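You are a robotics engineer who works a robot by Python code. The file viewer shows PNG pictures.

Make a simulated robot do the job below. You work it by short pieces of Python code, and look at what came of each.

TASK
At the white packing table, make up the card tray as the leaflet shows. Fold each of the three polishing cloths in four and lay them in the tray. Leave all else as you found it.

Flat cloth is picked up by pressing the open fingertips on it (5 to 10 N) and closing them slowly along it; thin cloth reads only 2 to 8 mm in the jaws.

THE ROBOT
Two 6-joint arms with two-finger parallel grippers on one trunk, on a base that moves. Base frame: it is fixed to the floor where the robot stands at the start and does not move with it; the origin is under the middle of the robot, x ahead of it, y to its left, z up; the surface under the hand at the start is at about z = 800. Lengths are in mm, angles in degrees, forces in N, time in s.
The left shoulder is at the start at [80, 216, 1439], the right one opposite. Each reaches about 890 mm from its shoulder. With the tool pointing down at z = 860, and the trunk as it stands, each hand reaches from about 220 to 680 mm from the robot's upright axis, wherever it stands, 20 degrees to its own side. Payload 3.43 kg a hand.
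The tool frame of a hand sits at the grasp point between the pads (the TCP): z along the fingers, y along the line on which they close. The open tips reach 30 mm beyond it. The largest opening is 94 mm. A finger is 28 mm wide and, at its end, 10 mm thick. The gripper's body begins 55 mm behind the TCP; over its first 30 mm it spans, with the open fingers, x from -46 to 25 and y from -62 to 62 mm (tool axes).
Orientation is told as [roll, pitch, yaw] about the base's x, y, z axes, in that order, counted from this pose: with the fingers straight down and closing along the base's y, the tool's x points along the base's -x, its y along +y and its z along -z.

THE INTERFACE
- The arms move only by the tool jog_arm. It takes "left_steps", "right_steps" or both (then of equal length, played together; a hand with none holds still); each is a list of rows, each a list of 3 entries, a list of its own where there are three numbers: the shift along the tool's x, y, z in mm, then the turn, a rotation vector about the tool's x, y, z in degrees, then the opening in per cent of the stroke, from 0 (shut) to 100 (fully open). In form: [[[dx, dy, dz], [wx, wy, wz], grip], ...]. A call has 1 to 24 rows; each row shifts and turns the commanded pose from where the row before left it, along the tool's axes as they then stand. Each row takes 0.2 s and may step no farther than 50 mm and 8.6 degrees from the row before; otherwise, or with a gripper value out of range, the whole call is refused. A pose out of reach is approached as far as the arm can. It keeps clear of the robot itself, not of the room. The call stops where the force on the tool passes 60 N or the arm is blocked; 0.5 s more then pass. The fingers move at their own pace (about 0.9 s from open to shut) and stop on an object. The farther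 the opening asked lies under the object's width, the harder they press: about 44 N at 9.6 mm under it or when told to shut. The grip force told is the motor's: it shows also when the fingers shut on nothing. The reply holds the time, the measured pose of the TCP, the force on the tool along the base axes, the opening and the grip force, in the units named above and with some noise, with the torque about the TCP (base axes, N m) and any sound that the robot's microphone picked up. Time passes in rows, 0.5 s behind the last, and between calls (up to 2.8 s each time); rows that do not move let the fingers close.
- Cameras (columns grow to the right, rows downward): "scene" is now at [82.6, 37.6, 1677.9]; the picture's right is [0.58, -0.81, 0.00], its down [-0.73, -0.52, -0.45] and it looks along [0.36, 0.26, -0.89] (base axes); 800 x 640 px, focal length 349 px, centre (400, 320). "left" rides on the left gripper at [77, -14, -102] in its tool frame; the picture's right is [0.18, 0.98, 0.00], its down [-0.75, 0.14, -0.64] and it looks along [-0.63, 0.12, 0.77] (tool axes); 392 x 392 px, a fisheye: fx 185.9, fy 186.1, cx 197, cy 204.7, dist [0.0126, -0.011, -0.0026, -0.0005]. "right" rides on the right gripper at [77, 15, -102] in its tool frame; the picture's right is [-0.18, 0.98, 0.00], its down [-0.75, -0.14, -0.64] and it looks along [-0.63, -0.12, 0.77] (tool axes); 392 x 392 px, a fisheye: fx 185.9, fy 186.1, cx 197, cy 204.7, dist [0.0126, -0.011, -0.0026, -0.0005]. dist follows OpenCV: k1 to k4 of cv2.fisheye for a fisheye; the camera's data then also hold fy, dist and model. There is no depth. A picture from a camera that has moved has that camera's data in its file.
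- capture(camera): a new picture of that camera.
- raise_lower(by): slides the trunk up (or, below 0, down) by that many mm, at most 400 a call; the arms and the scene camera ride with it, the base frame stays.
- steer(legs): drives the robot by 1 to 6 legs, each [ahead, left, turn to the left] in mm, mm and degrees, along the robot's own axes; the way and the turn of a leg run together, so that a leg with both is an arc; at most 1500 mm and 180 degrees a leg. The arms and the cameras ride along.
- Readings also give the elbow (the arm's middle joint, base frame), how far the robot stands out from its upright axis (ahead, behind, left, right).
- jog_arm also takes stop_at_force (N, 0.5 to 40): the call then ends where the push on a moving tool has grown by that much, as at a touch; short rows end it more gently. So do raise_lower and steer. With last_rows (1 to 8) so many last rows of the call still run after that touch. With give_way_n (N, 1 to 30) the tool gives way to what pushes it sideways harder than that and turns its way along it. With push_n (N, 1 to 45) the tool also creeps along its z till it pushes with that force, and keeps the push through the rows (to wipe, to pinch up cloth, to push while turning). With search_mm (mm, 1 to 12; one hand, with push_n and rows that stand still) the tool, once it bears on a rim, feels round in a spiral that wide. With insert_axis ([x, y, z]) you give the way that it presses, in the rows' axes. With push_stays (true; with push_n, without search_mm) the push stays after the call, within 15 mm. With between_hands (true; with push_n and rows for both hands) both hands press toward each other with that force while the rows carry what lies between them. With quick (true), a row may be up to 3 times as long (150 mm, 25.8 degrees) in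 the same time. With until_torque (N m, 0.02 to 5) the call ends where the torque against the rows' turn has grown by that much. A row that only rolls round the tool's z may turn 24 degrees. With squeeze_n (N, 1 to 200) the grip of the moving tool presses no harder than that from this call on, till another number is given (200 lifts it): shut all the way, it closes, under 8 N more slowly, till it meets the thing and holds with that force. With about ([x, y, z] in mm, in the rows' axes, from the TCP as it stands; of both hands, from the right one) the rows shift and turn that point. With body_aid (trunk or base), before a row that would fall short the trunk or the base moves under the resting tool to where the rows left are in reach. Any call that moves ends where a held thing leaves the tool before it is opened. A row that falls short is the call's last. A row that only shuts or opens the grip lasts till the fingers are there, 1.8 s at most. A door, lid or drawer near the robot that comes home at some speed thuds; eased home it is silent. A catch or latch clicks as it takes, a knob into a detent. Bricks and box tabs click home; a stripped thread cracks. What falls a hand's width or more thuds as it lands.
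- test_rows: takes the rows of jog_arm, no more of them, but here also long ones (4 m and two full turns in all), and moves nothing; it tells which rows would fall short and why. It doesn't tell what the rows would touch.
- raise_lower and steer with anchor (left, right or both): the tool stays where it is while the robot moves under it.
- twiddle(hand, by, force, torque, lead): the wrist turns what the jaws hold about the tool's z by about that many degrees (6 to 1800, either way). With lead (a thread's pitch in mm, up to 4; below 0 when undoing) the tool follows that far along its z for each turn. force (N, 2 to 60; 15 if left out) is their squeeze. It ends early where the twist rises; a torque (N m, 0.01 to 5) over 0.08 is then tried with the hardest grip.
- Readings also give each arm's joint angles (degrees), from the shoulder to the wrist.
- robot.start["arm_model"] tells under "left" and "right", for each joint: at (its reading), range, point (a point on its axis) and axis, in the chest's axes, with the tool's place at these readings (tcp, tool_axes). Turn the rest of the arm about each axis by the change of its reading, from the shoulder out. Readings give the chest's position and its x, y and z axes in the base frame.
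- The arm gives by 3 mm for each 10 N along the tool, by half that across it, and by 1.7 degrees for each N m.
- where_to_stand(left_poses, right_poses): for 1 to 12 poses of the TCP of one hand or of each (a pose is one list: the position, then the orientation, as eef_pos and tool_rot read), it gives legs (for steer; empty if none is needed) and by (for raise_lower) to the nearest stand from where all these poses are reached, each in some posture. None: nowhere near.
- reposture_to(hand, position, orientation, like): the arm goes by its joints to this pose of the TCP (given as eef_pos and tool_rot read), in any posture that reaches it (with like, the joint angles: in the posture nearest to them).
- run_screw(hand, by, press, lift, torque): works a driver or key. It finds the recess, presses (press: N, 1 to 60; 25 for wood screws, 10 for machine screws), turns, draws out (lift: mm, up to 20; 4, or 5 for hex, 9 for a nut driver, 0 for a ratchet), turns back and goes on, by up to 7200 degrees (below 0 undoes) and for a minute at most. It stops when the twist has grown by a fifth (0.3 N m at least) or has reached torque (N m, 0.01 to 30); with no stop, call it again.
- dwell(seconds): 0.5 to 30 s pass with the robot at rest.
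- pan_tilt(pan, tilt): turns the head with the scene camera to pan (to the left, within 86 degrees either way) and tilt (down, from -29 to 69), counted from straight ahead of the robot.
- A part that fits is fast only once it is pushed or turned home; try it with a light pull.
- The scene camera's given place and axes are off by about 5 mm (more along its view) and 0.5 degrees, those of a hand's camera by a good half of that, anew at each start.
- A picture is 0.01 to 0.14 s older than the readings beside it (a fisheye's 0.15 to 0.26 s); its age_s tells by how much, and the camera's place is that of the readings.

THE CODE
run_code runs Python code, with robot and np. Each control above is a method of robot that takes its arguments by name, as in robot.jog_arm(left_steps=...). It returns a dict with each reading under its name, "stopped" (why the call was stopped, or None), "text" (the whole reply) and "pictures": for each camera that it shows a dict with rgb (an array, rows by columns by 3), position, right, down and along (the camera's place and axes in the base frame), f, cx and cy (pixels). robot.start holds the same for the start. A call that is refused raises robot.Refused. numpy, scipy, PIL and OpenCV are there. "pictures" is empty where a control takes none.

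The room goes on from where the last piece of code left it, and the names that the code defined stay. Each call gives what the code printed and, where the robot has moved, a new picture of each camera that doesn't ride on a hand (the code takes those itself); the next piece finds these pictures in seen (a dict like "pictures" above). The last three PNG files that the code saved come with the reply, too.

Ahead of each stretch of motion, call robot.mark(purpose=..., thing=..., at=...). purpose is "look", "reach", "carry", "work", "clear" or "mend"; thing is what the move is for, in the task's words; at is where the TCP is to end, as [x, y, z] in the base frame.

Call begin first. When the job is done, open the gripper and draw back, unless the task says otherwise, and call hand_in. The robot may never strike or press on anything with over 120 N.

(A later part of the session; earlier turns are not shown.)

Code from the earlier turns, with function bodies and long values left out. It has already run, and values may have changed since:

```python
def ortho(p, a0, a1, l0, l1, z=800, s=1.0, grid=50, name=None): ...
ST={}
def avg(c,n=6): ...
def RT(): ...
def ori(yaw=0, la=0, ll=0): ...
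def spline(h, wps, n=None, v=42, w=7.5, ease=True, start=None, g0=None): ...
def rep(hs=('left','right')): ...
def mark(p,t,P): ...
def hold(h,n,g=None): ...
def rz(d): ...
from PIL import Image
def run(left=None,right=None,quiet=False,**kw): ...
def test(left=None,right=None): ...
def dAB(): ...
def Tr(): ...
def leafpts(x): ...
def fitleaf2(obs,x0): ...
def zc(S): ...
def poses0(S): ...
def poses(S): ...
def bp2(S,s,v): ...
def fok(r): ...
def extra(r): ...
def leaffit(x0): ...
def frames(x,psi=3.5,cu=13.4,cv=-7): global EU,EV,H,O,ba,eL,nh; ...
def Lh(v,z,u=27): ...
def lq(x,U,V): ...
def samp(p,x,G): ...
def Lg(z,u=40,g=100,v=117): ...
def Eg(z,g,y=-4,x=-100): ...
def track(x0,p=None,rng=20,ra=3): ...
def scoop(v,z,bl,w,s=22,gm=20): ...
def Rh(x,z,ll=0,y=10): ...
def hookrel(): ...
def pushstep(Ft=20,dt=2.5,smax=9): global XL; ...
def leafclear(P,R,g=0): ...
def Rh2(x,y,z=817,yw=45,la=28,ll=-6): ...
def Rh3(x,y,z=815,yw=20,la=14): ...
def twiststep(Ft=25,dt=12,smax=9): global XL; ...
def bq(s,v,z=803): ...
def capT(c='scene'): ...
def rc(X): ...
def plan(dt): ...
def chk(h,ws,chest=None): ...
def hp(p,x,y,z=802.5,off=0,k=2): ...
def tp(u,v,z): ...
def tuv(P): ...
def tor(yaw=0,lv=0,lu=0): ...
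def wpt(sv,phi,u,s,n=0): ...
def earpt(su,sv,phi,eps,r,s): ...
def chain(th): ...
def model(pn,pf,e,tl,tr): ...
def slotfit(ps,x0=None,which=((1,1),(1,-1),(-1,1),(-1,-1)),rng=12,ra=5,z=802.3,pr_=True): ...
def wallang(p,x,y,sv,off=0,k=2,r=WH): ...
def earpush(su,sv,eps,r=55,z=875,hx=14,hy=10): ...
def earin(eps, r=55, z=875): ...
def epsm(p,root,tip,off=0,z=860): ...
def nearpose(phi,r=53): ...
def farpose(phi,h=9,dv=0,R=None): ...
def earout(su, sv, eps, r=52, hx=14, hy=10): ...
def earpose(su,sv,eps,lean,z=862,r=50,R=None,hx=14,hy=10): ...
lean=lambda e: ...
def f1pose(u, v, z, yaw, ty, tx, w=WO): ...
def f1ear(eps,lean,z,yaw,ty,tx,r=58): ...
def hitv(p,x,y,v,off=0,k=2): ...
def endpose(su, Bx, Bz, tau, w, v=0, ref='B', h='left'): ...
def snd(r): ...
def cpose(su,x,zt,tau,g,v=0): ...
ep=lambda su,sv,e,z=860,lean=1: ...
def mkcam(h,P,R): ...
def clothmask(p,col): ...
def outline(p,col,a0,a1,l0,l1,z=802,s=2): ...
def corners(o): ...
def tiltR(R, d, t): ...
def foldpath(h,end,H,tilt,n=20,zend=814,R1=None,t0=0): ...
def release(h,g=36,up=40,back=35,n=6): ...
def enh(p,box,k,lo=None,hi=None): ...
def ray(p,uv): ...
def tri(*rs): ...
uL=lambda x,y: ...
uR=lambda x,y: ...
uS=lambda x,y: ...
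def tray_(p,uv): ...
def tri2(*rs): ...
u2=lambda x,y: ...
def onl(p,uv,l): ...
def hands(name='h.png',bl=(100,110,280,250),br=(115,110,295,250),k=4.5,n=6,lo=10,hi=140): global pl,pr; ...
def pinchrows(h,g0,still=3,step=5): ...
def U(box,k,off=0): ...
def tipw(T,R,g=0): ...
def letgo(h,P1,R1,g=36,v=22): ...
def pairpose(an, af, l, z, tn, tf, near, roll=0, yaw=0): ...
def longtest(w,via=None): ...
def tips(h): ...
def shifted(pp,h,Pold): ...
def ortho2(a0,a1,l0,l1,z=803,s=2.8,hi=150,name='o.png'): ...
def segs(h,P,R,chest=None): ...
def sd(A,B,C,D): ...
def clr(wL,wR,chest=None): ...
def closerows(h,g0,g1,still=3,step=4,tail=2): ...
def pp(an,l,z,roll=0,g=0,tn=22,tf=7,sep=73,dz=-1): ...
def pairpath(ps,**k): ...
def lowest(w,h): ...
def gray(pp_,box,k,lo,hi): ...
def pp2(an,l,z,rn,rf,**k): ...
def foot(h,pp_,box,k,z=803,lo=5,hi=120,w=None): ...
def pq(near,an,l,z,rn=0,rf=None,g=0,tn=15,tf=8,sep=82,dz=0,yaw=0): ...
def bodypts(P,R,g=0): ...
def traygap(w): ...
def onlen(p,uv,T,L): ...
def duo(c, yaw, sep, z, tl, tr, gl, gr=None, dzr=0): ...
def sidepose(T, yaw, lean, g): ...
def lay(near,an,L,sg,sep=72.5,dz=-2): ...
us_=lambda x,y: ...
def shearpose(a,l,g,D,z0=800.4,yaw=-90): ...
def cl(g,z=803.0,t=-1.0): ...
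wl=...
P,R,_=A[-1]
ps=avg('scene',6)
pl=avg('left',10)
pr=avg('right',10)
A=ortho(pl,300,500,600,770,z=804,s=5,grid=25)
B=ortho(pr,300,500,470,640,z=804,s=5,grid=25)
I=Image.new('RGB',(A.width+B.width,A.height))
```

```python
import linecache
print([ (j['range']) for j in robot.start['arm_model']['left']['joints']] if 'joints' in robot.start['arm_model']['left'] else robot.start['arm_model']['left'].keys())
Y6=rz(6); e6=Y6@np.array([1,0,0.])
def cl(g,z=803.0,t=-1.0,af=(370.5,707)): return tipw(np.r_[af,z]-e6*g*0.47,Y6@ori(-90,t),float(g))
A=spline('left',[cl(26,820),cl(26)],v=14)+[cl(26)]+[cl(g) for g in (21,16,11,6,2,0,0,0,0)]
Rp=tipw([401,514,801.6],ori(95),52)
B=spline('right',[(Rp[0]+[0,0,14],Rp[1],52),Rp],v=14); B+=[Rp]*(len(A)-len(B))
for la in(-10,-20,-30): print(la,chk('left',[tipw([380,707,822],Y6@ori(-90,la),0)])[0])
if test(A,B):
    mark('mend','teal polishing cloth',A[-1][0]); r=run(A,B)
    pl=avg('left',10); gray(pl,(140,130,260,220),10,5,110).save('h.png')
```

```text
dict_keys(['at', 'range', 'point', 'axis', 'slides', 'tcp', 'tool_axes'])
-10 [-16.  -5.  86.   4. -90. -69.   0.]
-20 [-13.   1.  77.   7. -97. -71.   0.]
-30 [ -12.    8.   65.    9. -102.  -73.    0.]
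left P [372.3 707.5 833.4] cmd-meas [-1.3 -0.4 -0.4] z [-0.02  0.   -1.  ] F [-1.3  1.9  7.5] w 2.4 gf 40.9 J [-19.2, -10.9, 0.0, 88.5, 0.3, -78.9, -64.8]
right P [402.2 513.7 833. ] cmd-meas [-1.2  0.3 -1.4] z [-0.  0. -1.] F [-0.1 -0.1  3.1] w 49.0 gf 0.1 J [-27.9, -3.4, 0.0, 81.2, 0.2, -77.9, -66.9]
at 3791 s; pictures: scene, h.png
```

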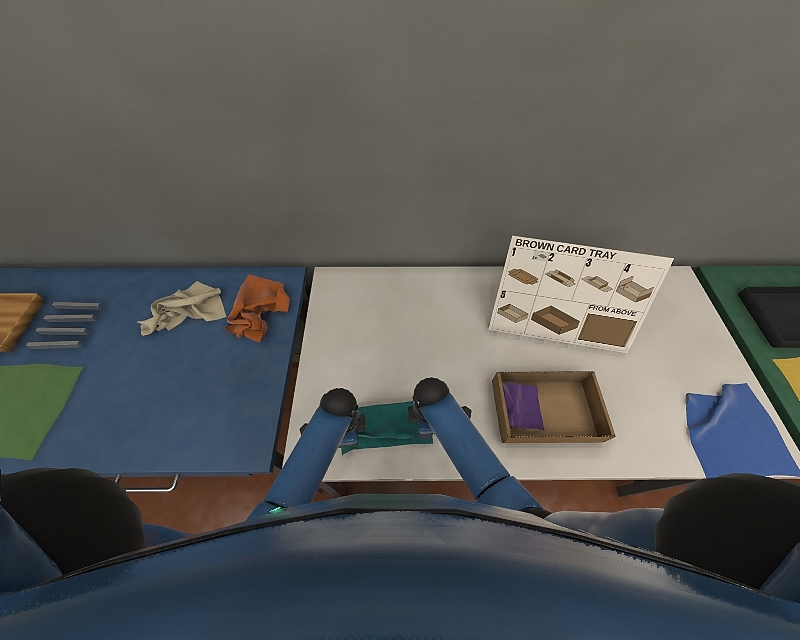

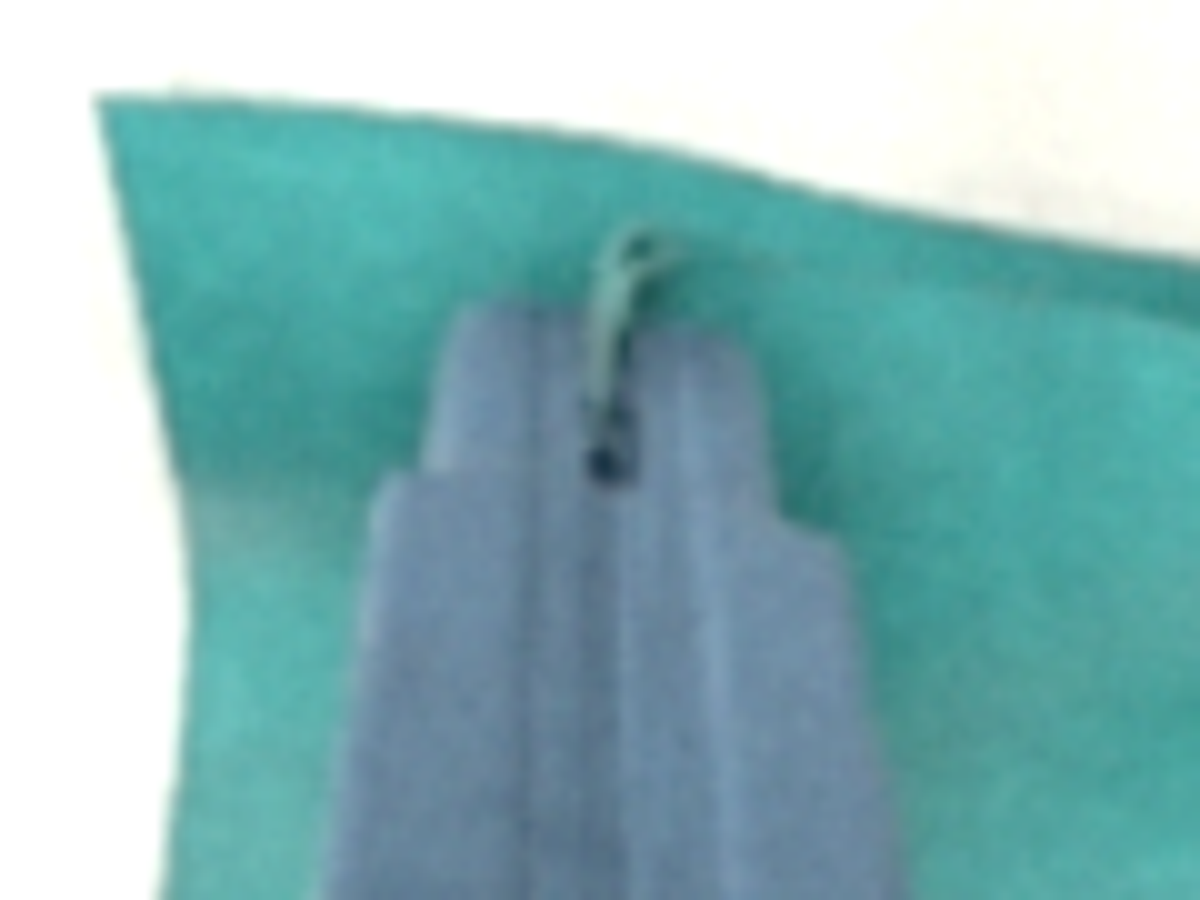

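```python
print(robot.start['arm_model']['left']['range'])
A=spline('left',[tipw([373,707,815],Y6@ori(-90,-8),0),tipw([376,707,828],Y6@ori(-90,-26),0)],v=10,w=6)
if test(A):
    mark('mend','teal polishing cloth',A[-1][0]); r=run(A)
    pl=avg('left',10); gray(pl,(140,130,260,220),10,5,130).save('h.png')
    ps=avg('scene',8); I=ortho(ps,310,520,450,760,z=803,s=3.2,grid=50); Image.fromarray((np.clip(np.array(I)/150,0,1)*255).astype(np.uint8)).save('s.png')
```

```text
[[-107.0, 107.0], [-66.0, 124.0], [0.0, 0.0], [2.0, 147.0], [-164.0, 164.0], [-115.0, 115.0], [-172.0, 172.0]]
left P [390.4 709.1 853.6] cmd-meas [-1.3 -0.7  1.4] z [-0.44 -0.05 -0.9 ] F [1.  1.2 0.4] w 2.4 gf 41.9 J [-12.1, 4.4, 0.0, 72.3, 8.2, -101.4, -72.0]
at 3793 s; pictures: scene, h.png, s.png
```

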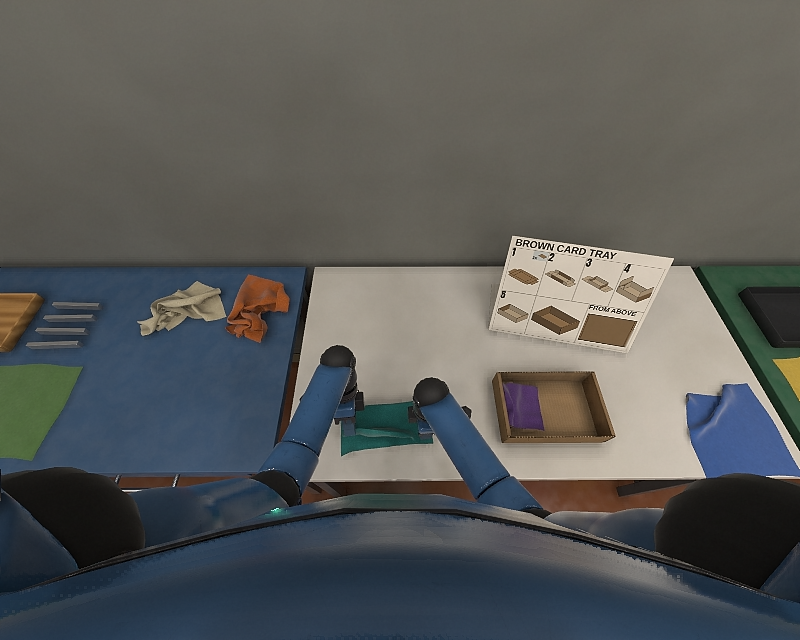

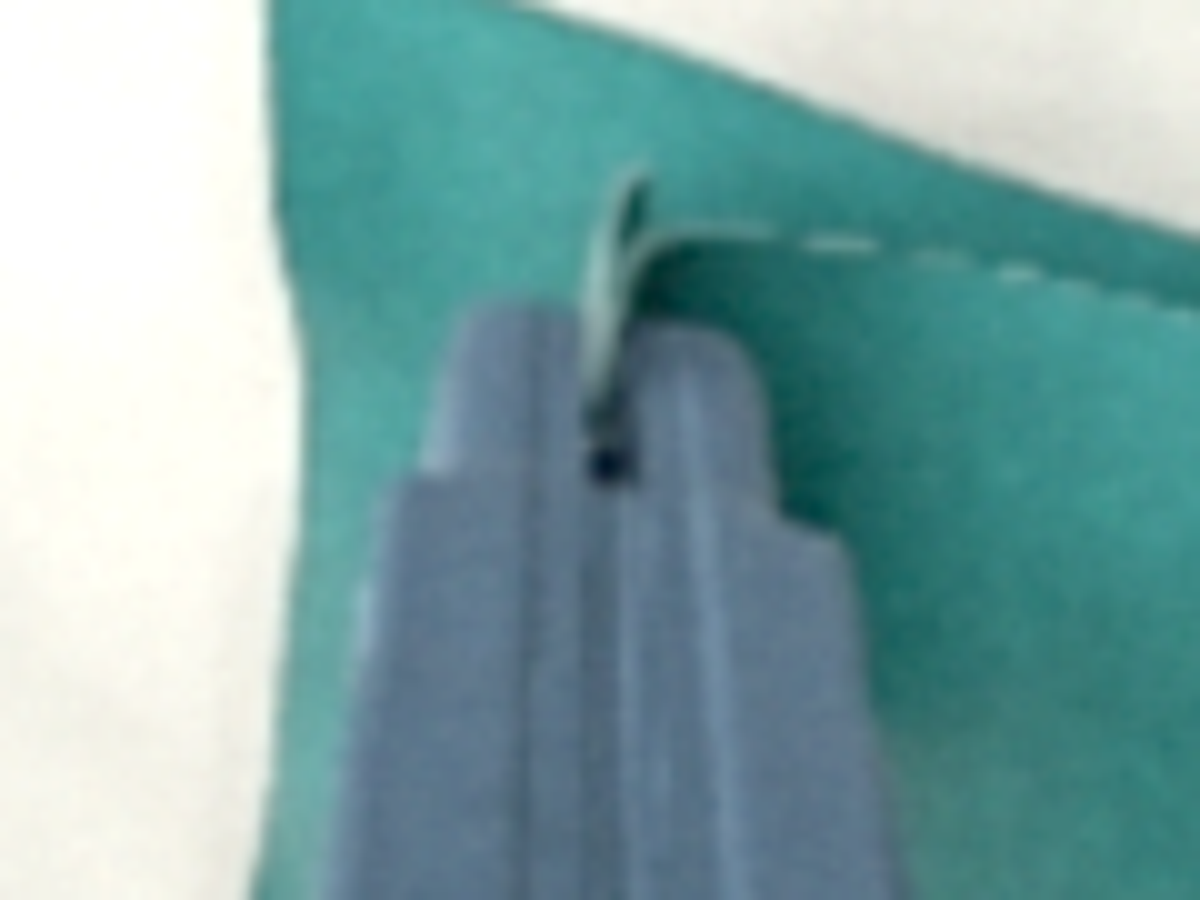

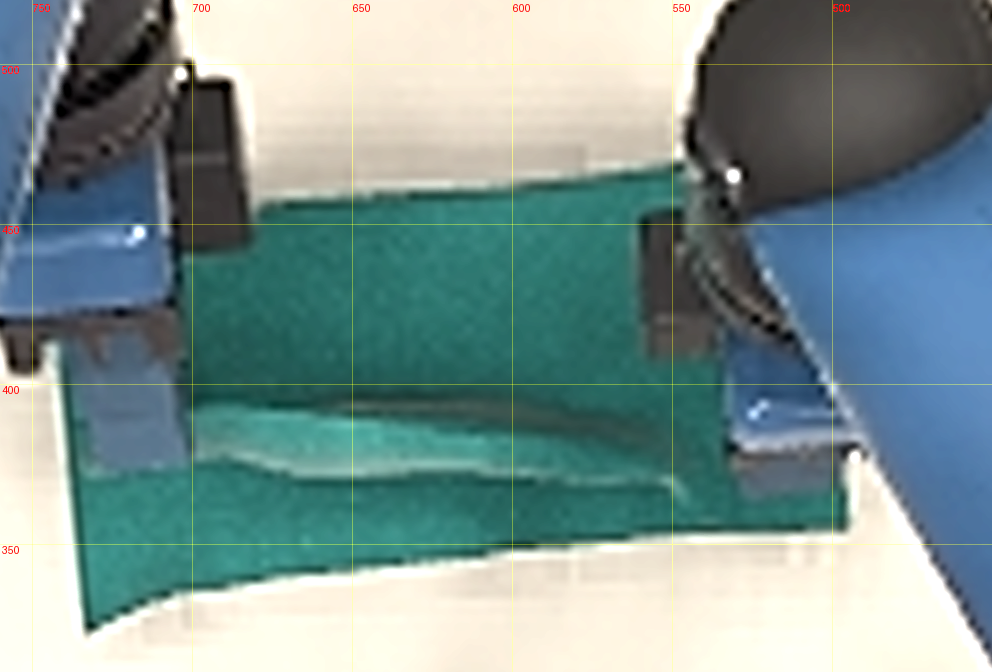

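```python
A=spline('left',[tipw([375.5,707,814],Y6@ori(-90,-27),0),tipw([382,707.5,808.5],Y6@ori(-90,-22),0),tipw([385,708,805.8],Y6@ori(-90,-4),0)],v=7,w=5)
if test(A):
    mark('mend','teal polishing cloth',A[-1][0]); r=run(A)
    pl=avg('left',10); gray(pl,(140,130,260,220),10,5,130).save('h.png')
    ps=avg('scene',8); I=ortho(ps,310,520,450,760,z=803,s=3.2,grid=50); Image.fromarray((np.clip(np.array(I)/150,0,1)*255).astype(np.uint8)).save('s.png')
```

```text
left P [388.2 708.4 834.9] cmd-meas [-1.1 -0.1  0.8] z [-0.07 -0.01 -1.  ] F [1.8 1.4 0.8] w 2.4 gf 41.2 J [-17.0, -7.3, 0.0, 85.4, 1.7, -81.9, -67.4]
at 3795 s; pictures: scene, h.png, s.png
```

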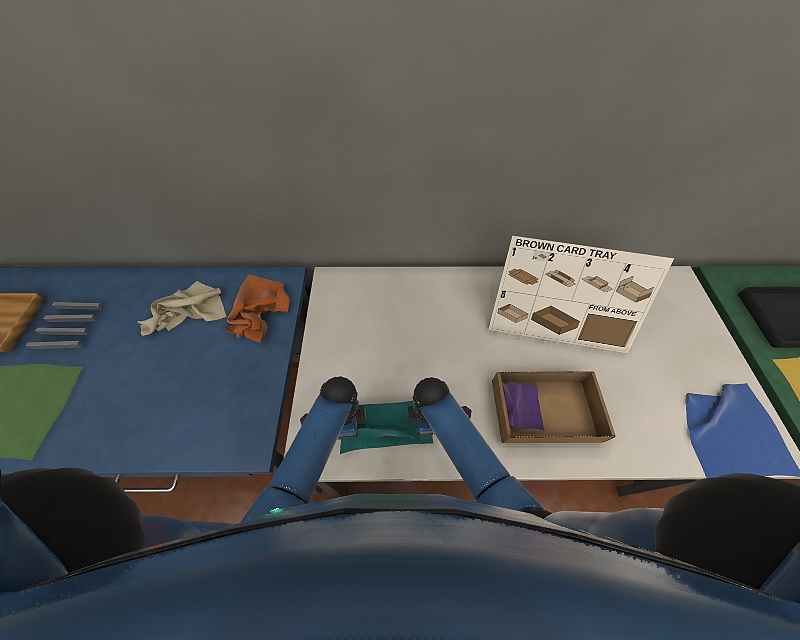

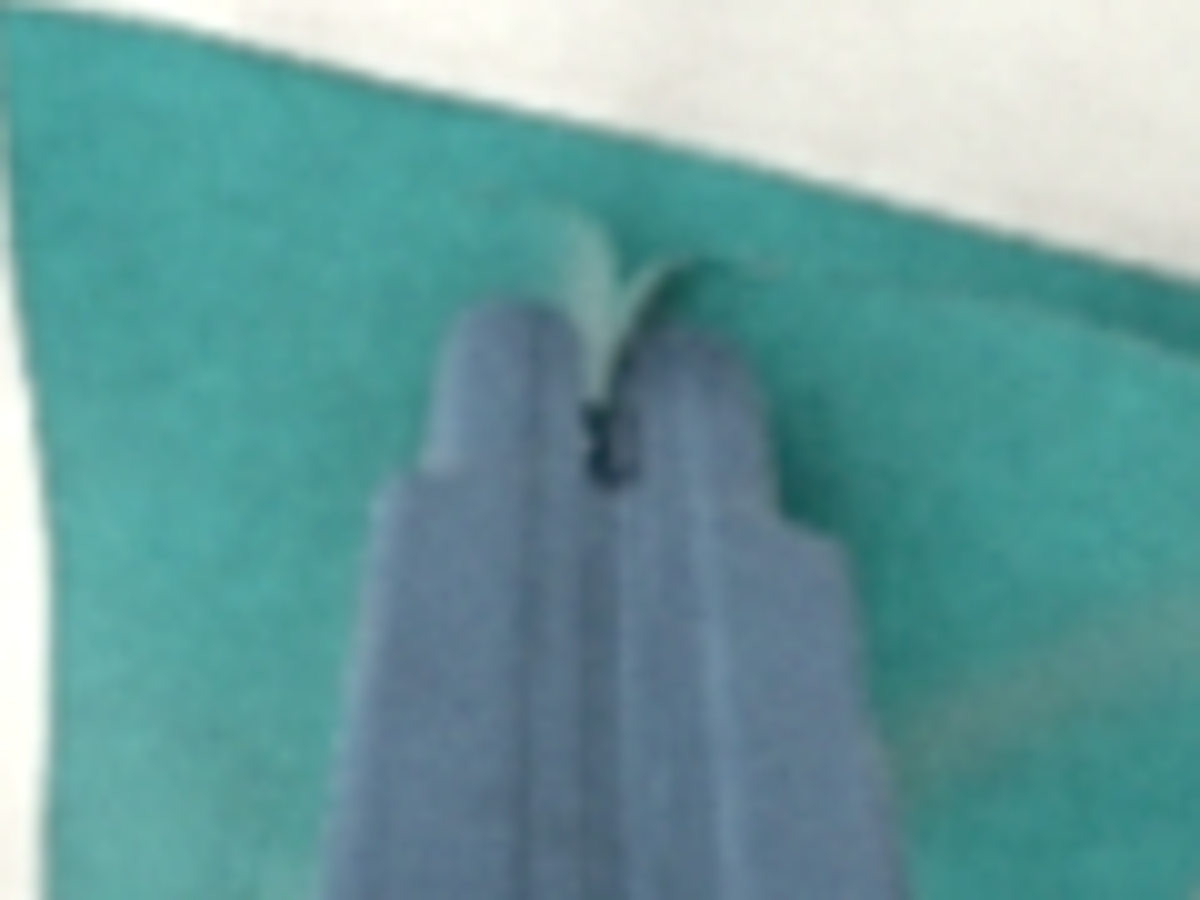

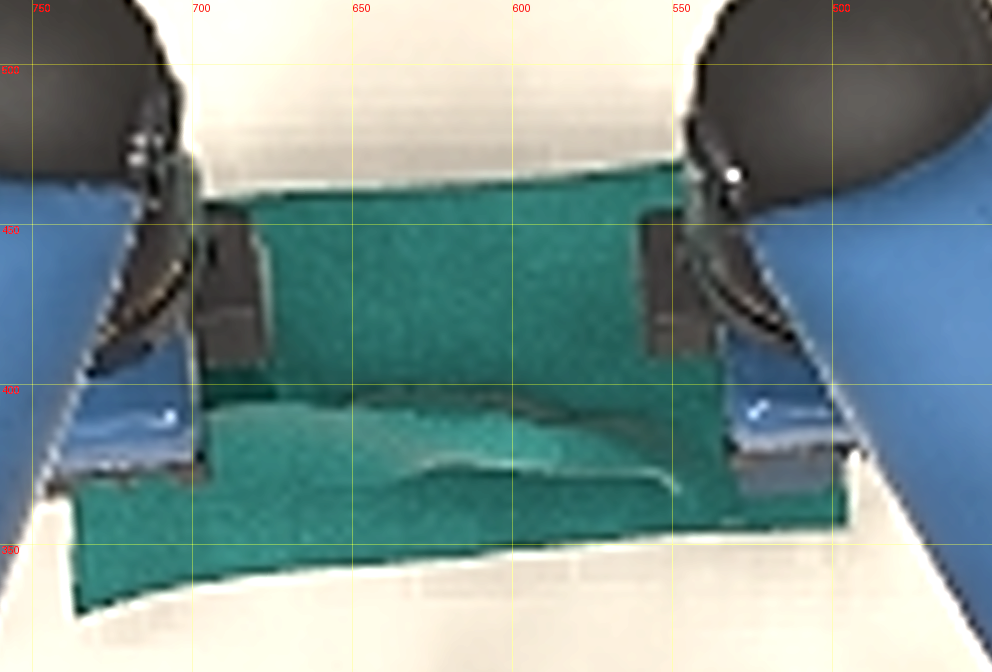

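```python
A=spline('left',[tipw([374,708,805.2],Y6@ori(-90,0),0),tipw([361,708,804.8],Y6@ori(-90,0),0)],v=6,w=5)
A+=[cl(0,802.8,0,(361,708)),cl(0,801.6,0,(361,708)),cl(0,801.6,0,(361,708))]
if test(A):
    mark('mend','teal polishing cloth',A[-1][0]); r=run(A)
    pl=avg('left',10); gray(pl,(140,130,260,220),10,5,130).save('h.png')
    ps=avg('scene',8); I=ortho(ps,310,520,450,760,z=803,s=3.2,grid=50); Image.fromarray((np.clip(np.array(I)/150,0,1)*255).astype(np.uint8)).save('s.png')
```

```text
left P [362.5 708.2 833.2] cmd-meas [-1.5 -0.2 -1.6] z [ 0.  0. -1.] F [1.3 1.3 9.4] w 2.4 gf 41.2 J [-20.0, -13.0, 0.0, 90.3, 0.0, -77.4, -64.1]
at 3797 s; pictures: scene, h.png, s.png
```

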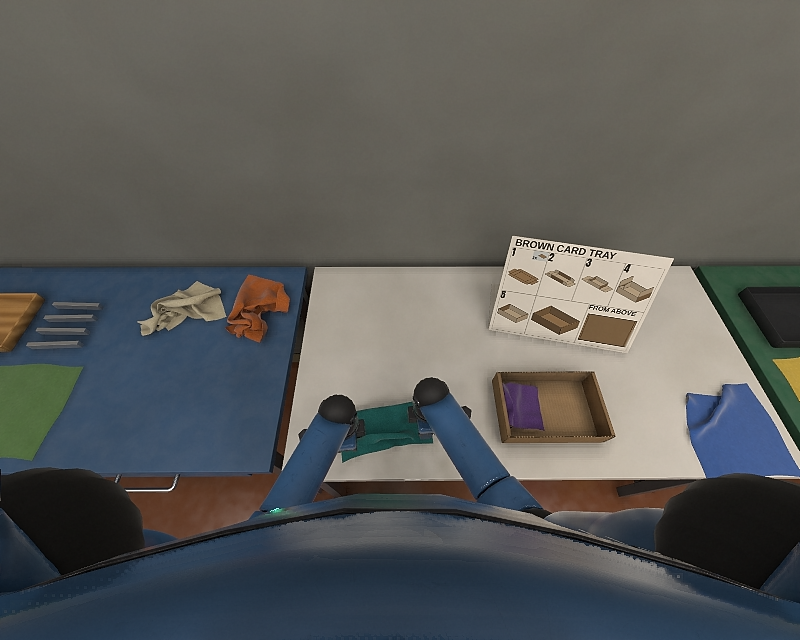

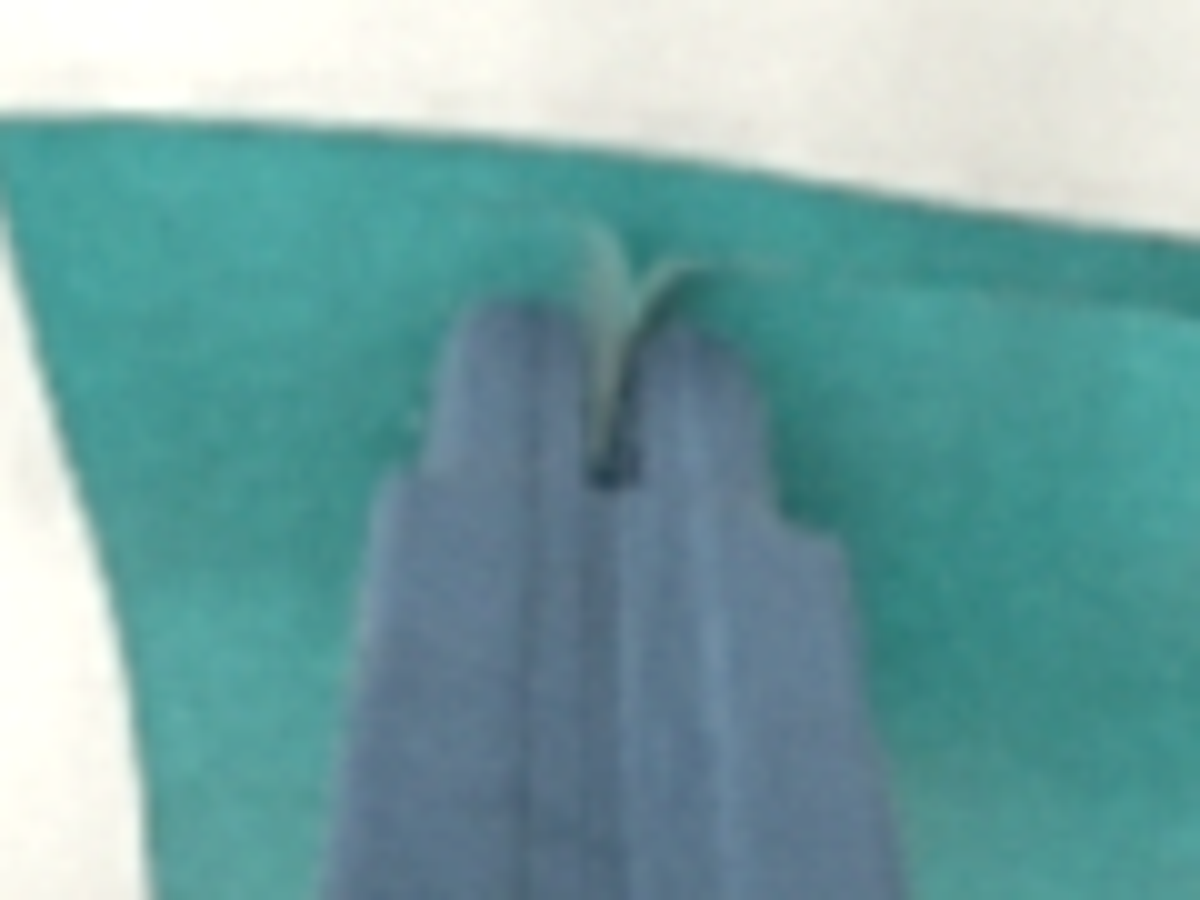

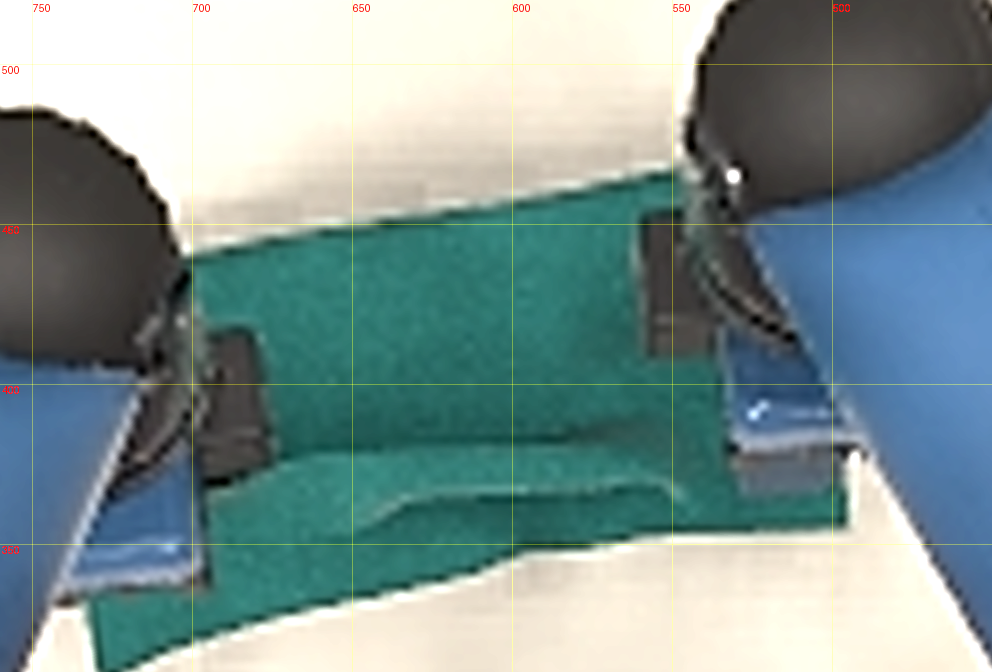

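```python
A=[cl(g,802.0,0.5,(361.5,708)) for g in (4,8,12,16,20,24,28,32,35,35,35)]
mark('mend','teal polishing cloth',A[-1][0]); r=run(A)
pl=avg('left',10); gray(pl,(120,110,280,230),7.5,5,130).save('h.png')
ps=avg('scene',8); I=ortho(ps,290,520,450,760,z=803,s=3.2,grid=50); Image.fromarray((np.clip(np.array(I)/150,0,1)*255).astype(np.uint8)).save('s.png')
```

```text
left P [347.1 705.8 832.9] cmd-meas [-2.2  0.5 -0.9] z [ 0.01 -0.   -1.  ] F [3.7 1.5 6.8] w 32.2 gf 0.0 J [-21.8, -15.5, 0.0, 92.4, -0.1, -76.0, -62.2]
at 3799 s; pictures: scene, h.png, s.png
```

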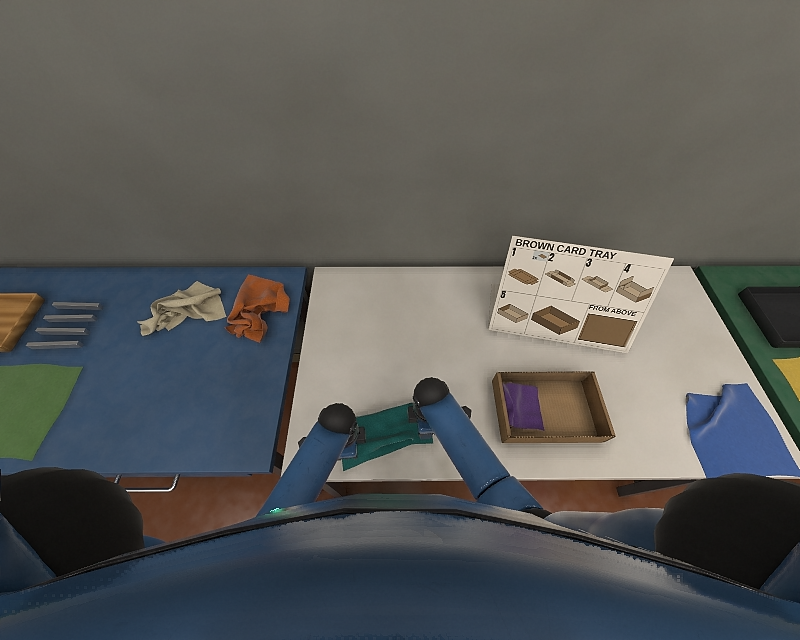

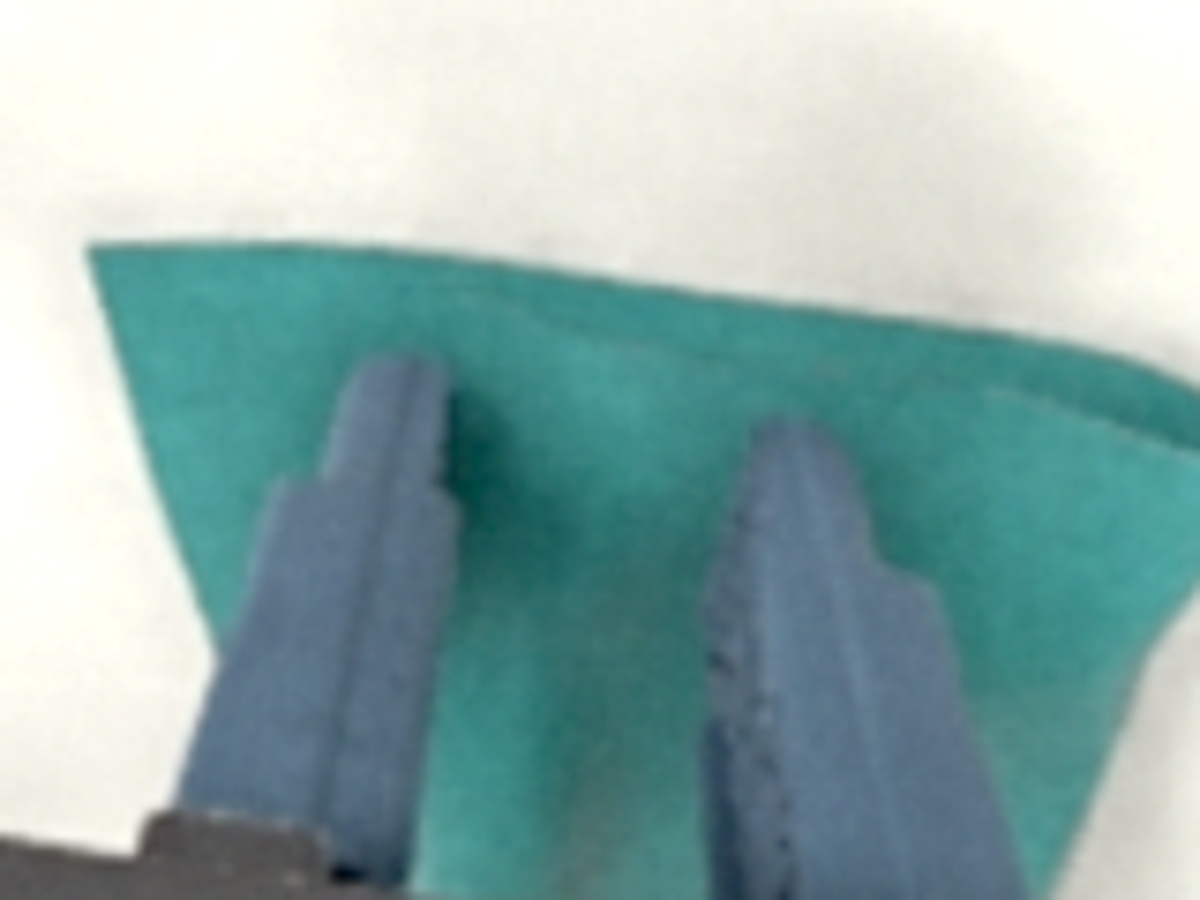

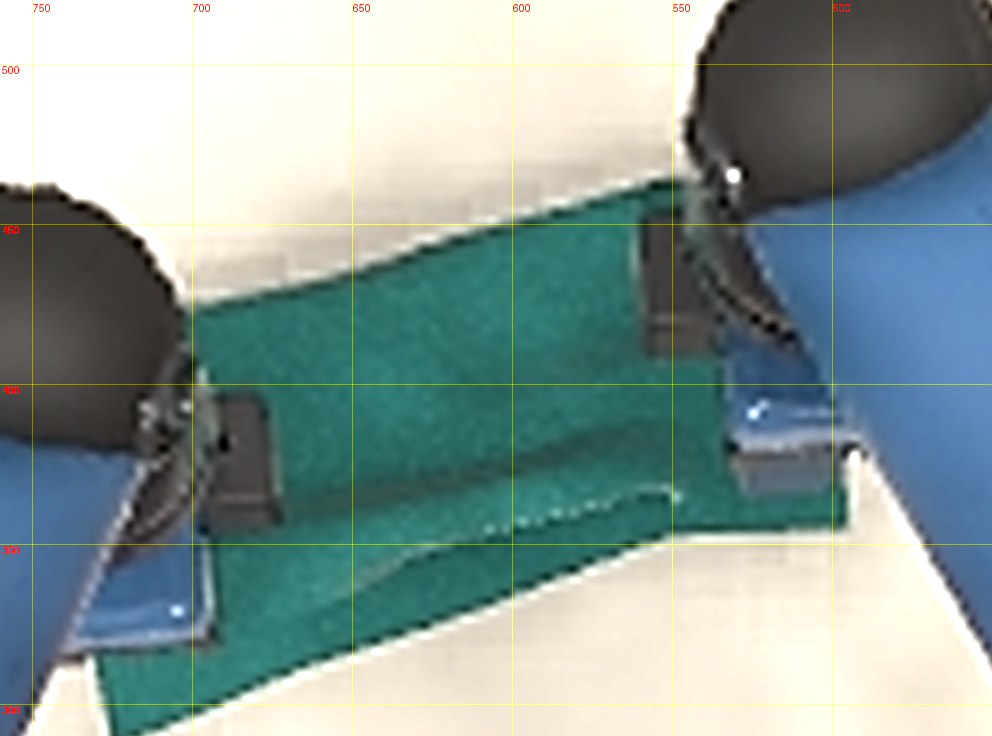

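```python
print(RT().T@np.array(ST['left_ft_torque']) if 'left_ft_torque' in ST else [k for k in ST if 'left' in k])
A=[cl(35,801.7,-0.5,(362,708))]*2+[cl(g,801.7,-0.5,(362.5+0.15*(g-35),708)) for g in (38,42,46,50,50,50)]
mark('mend','teal polishing cloth',A[-1][0]); r=run(A)
print(RT().T@np.array(ST['left_ft_torque']) if 'left_ft_torque' in ST else '')
pl=avg('left',10); gray(pl,(110,110,290,230),7,5,130).save('h.png')
ps=avg('scene',8); I=ortho(ps,270,520,450,760,z=803,s=3.2,grid=50); Image.fromarray((np.clip(np.array(I)/150,0,1)*255).astype(np.uint8)).save('s.png')
```

```text
['left_eef_pos', 'left_tool_rot', 'left_ft_force', 'left_wrist_torque', 'left_grip_width', 'left_finger_force', 'left_joint angles', 'left_elbow', 'trunk travel left (down, up)', "left joints allow a turn about the tool's z of", 'left_mean force', 'stopped in row 7 (left hand)', 'stopped in row 6 (left hand)', 'stopped in row 22 (left hand)', 'stopped in row 10 (left hand)', 'stopped in row 13 (left hand)', 'stopped in row 11 (left hand)']
left P [343.8 705.6 832.5] cmd-meas [-2.2 -0.  -0.8] z [-0. -0. -1.] F [3.3 3.  7.9] w 47.2 gf 0.1 J [-22.1, -15.4, 0.0, 92.2, 0.0, -76.9, -62.0]
at 3801 s; pictures: scene, h.png, s.png
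```

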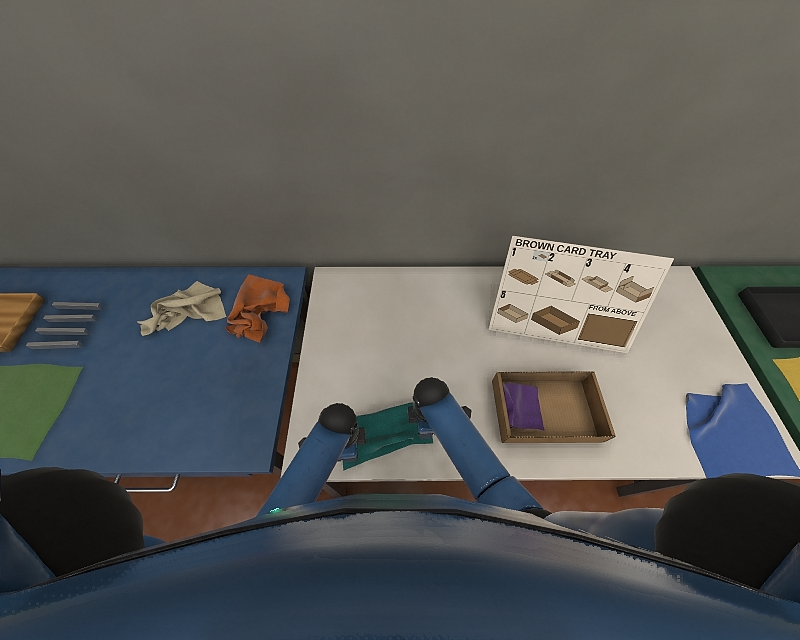

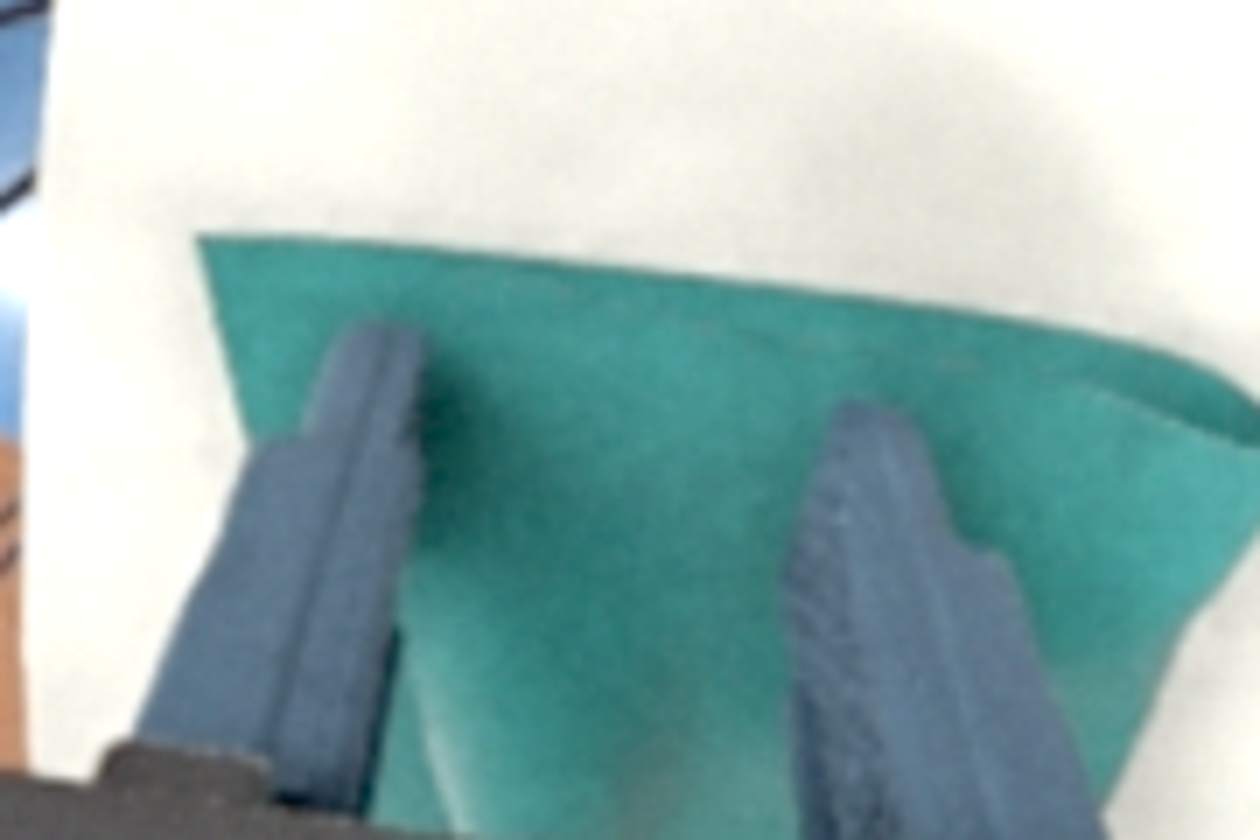

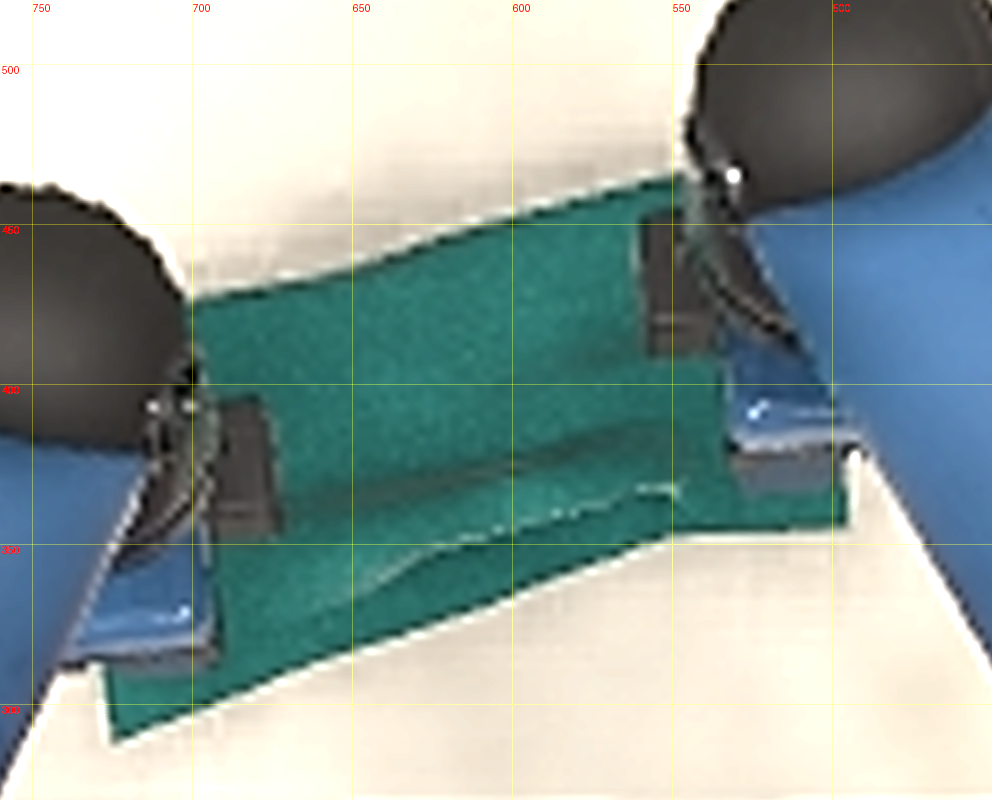

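```python
wl=[tipw([370,711.5,801.8],rz(4.5)@ori(-90,0),50),tipw([403,714.5,801.8],rz(2.5)@ori(-90,0),50)]
A=spline('left',wl,v=10); B=hold('right',len(A))
mark('mend','teal polishing cloth',A[-1][0]); r=run(A,B)
pl=avg('left',10); gray(pl,(110,110,290,230),7,5,130).save('h.png')
ps=avg('scene',8); I=ortho(ps,300,520,450,760,z=803,s=3.2,grid=50); Image.fromarray((np.clip(np.array(I)/150,0,1)*255).astype(np.uint8)).save('s.png')
```

```text
left P [403.1 714.8 832.6] cmd-meas [-0.1 -0.3 -0.8] z [-0. -0. -1.] F [-1.4  0.6  7.5] w 46.9 gf 0.1 J [-16.0, -7.3, 0.0, 85.0, 0.1, -77.8, -71.4]
right P [402.6 513.9 833.1] cmd-meas [-1.6  0.1 -1.5] z [-0.  0. -1.] F [0.8 0.5 2.7] w 49.0 gf 0.0 J [-27.9, -3.4, 0.0, 81.2, 0.2, -77.8, -66.9]
at 3803 s; pictures: scene, h.png, s.png
```

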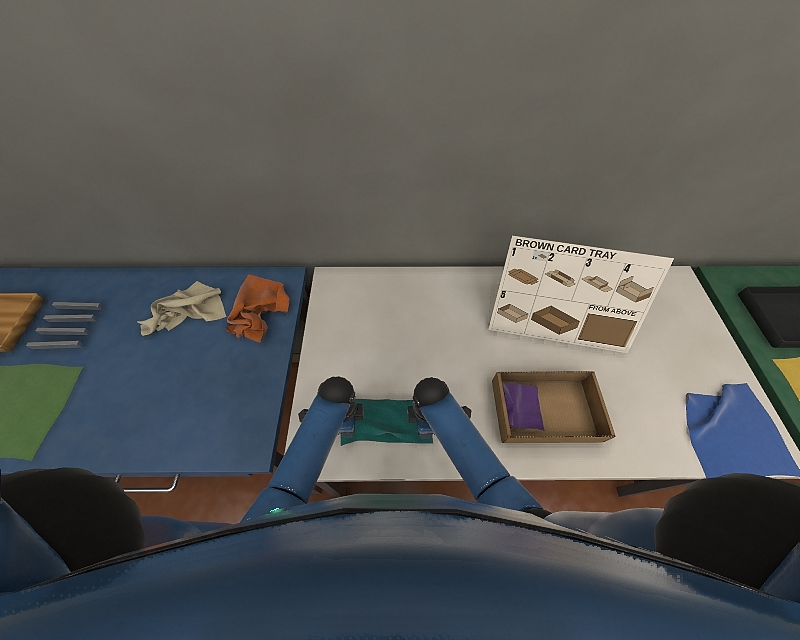

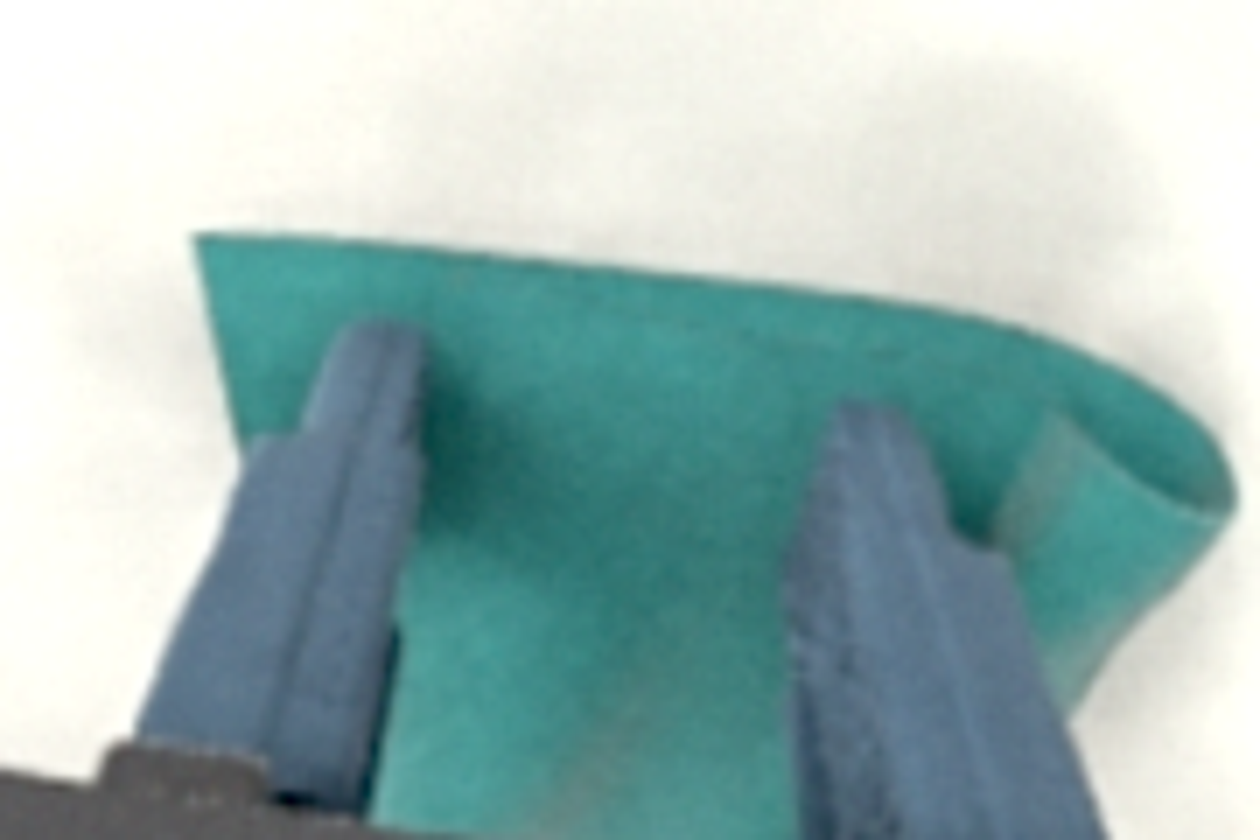

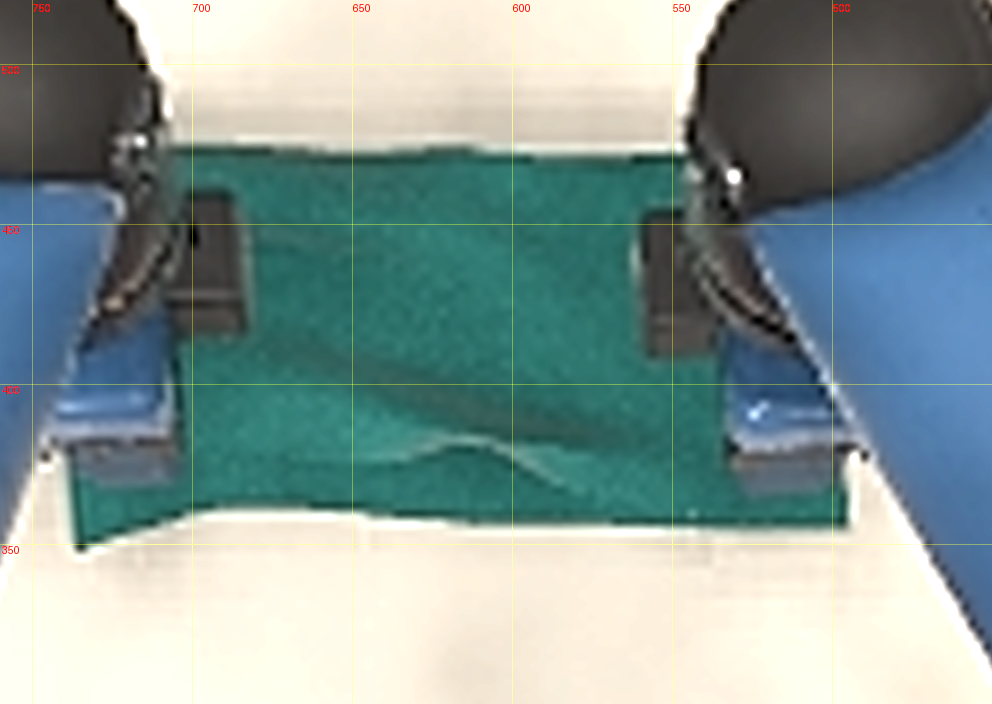

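```python
Rl=rz(2.5)@ori(-90,0)
Rp2=tipw([401,514,799.6],ori(95),52)
A=[tipw([403,714.5,802.4],Rl,50)]*2+[tipw([403,714.5+d,802.4],Rl,50) for d in (2,4.5,7,9.5,12,12)]
B=[Rp2]*len(A)
mark('mend','teal polishing cloth',A[-1][0]); r=run(A,B)
pl=avg('left',10); gray(pl,(110,110,290,230),7,5,130).save('h.png')
ps=avg('scene',8); I=ortho(ps,300,520,450,760,z=803,s=3.2,grid=50); Image.fromarray((np.clip(np.array(I)/150,0,1)*255).astype(np.uint8)).save('s.png')
```

```text
left P [403.7 725.3 832.7] cmd-meas [-0.7  1.2 -0.3] z [ 0.   -0.01 -1.  ] F [ 0.1 -2.1  5.9] w 47.2 gf 0.1 J [-13.8, -7.8, 0.0, 85.5, 0.3, -77.6, -73.7]
right P [402.8 514.  832.8] cmd-meas [-1.8  0.  -3.2] z [-0.    0.01 -1.  ] F [-0.5  1.9  7.3] w 49.0 gf 0.1 J [-27.8, -3.3, 0.0, 81.0, 0.3, -77.7, -66.9]
at 3805 s; pictures: scene, h.png, s.png
```

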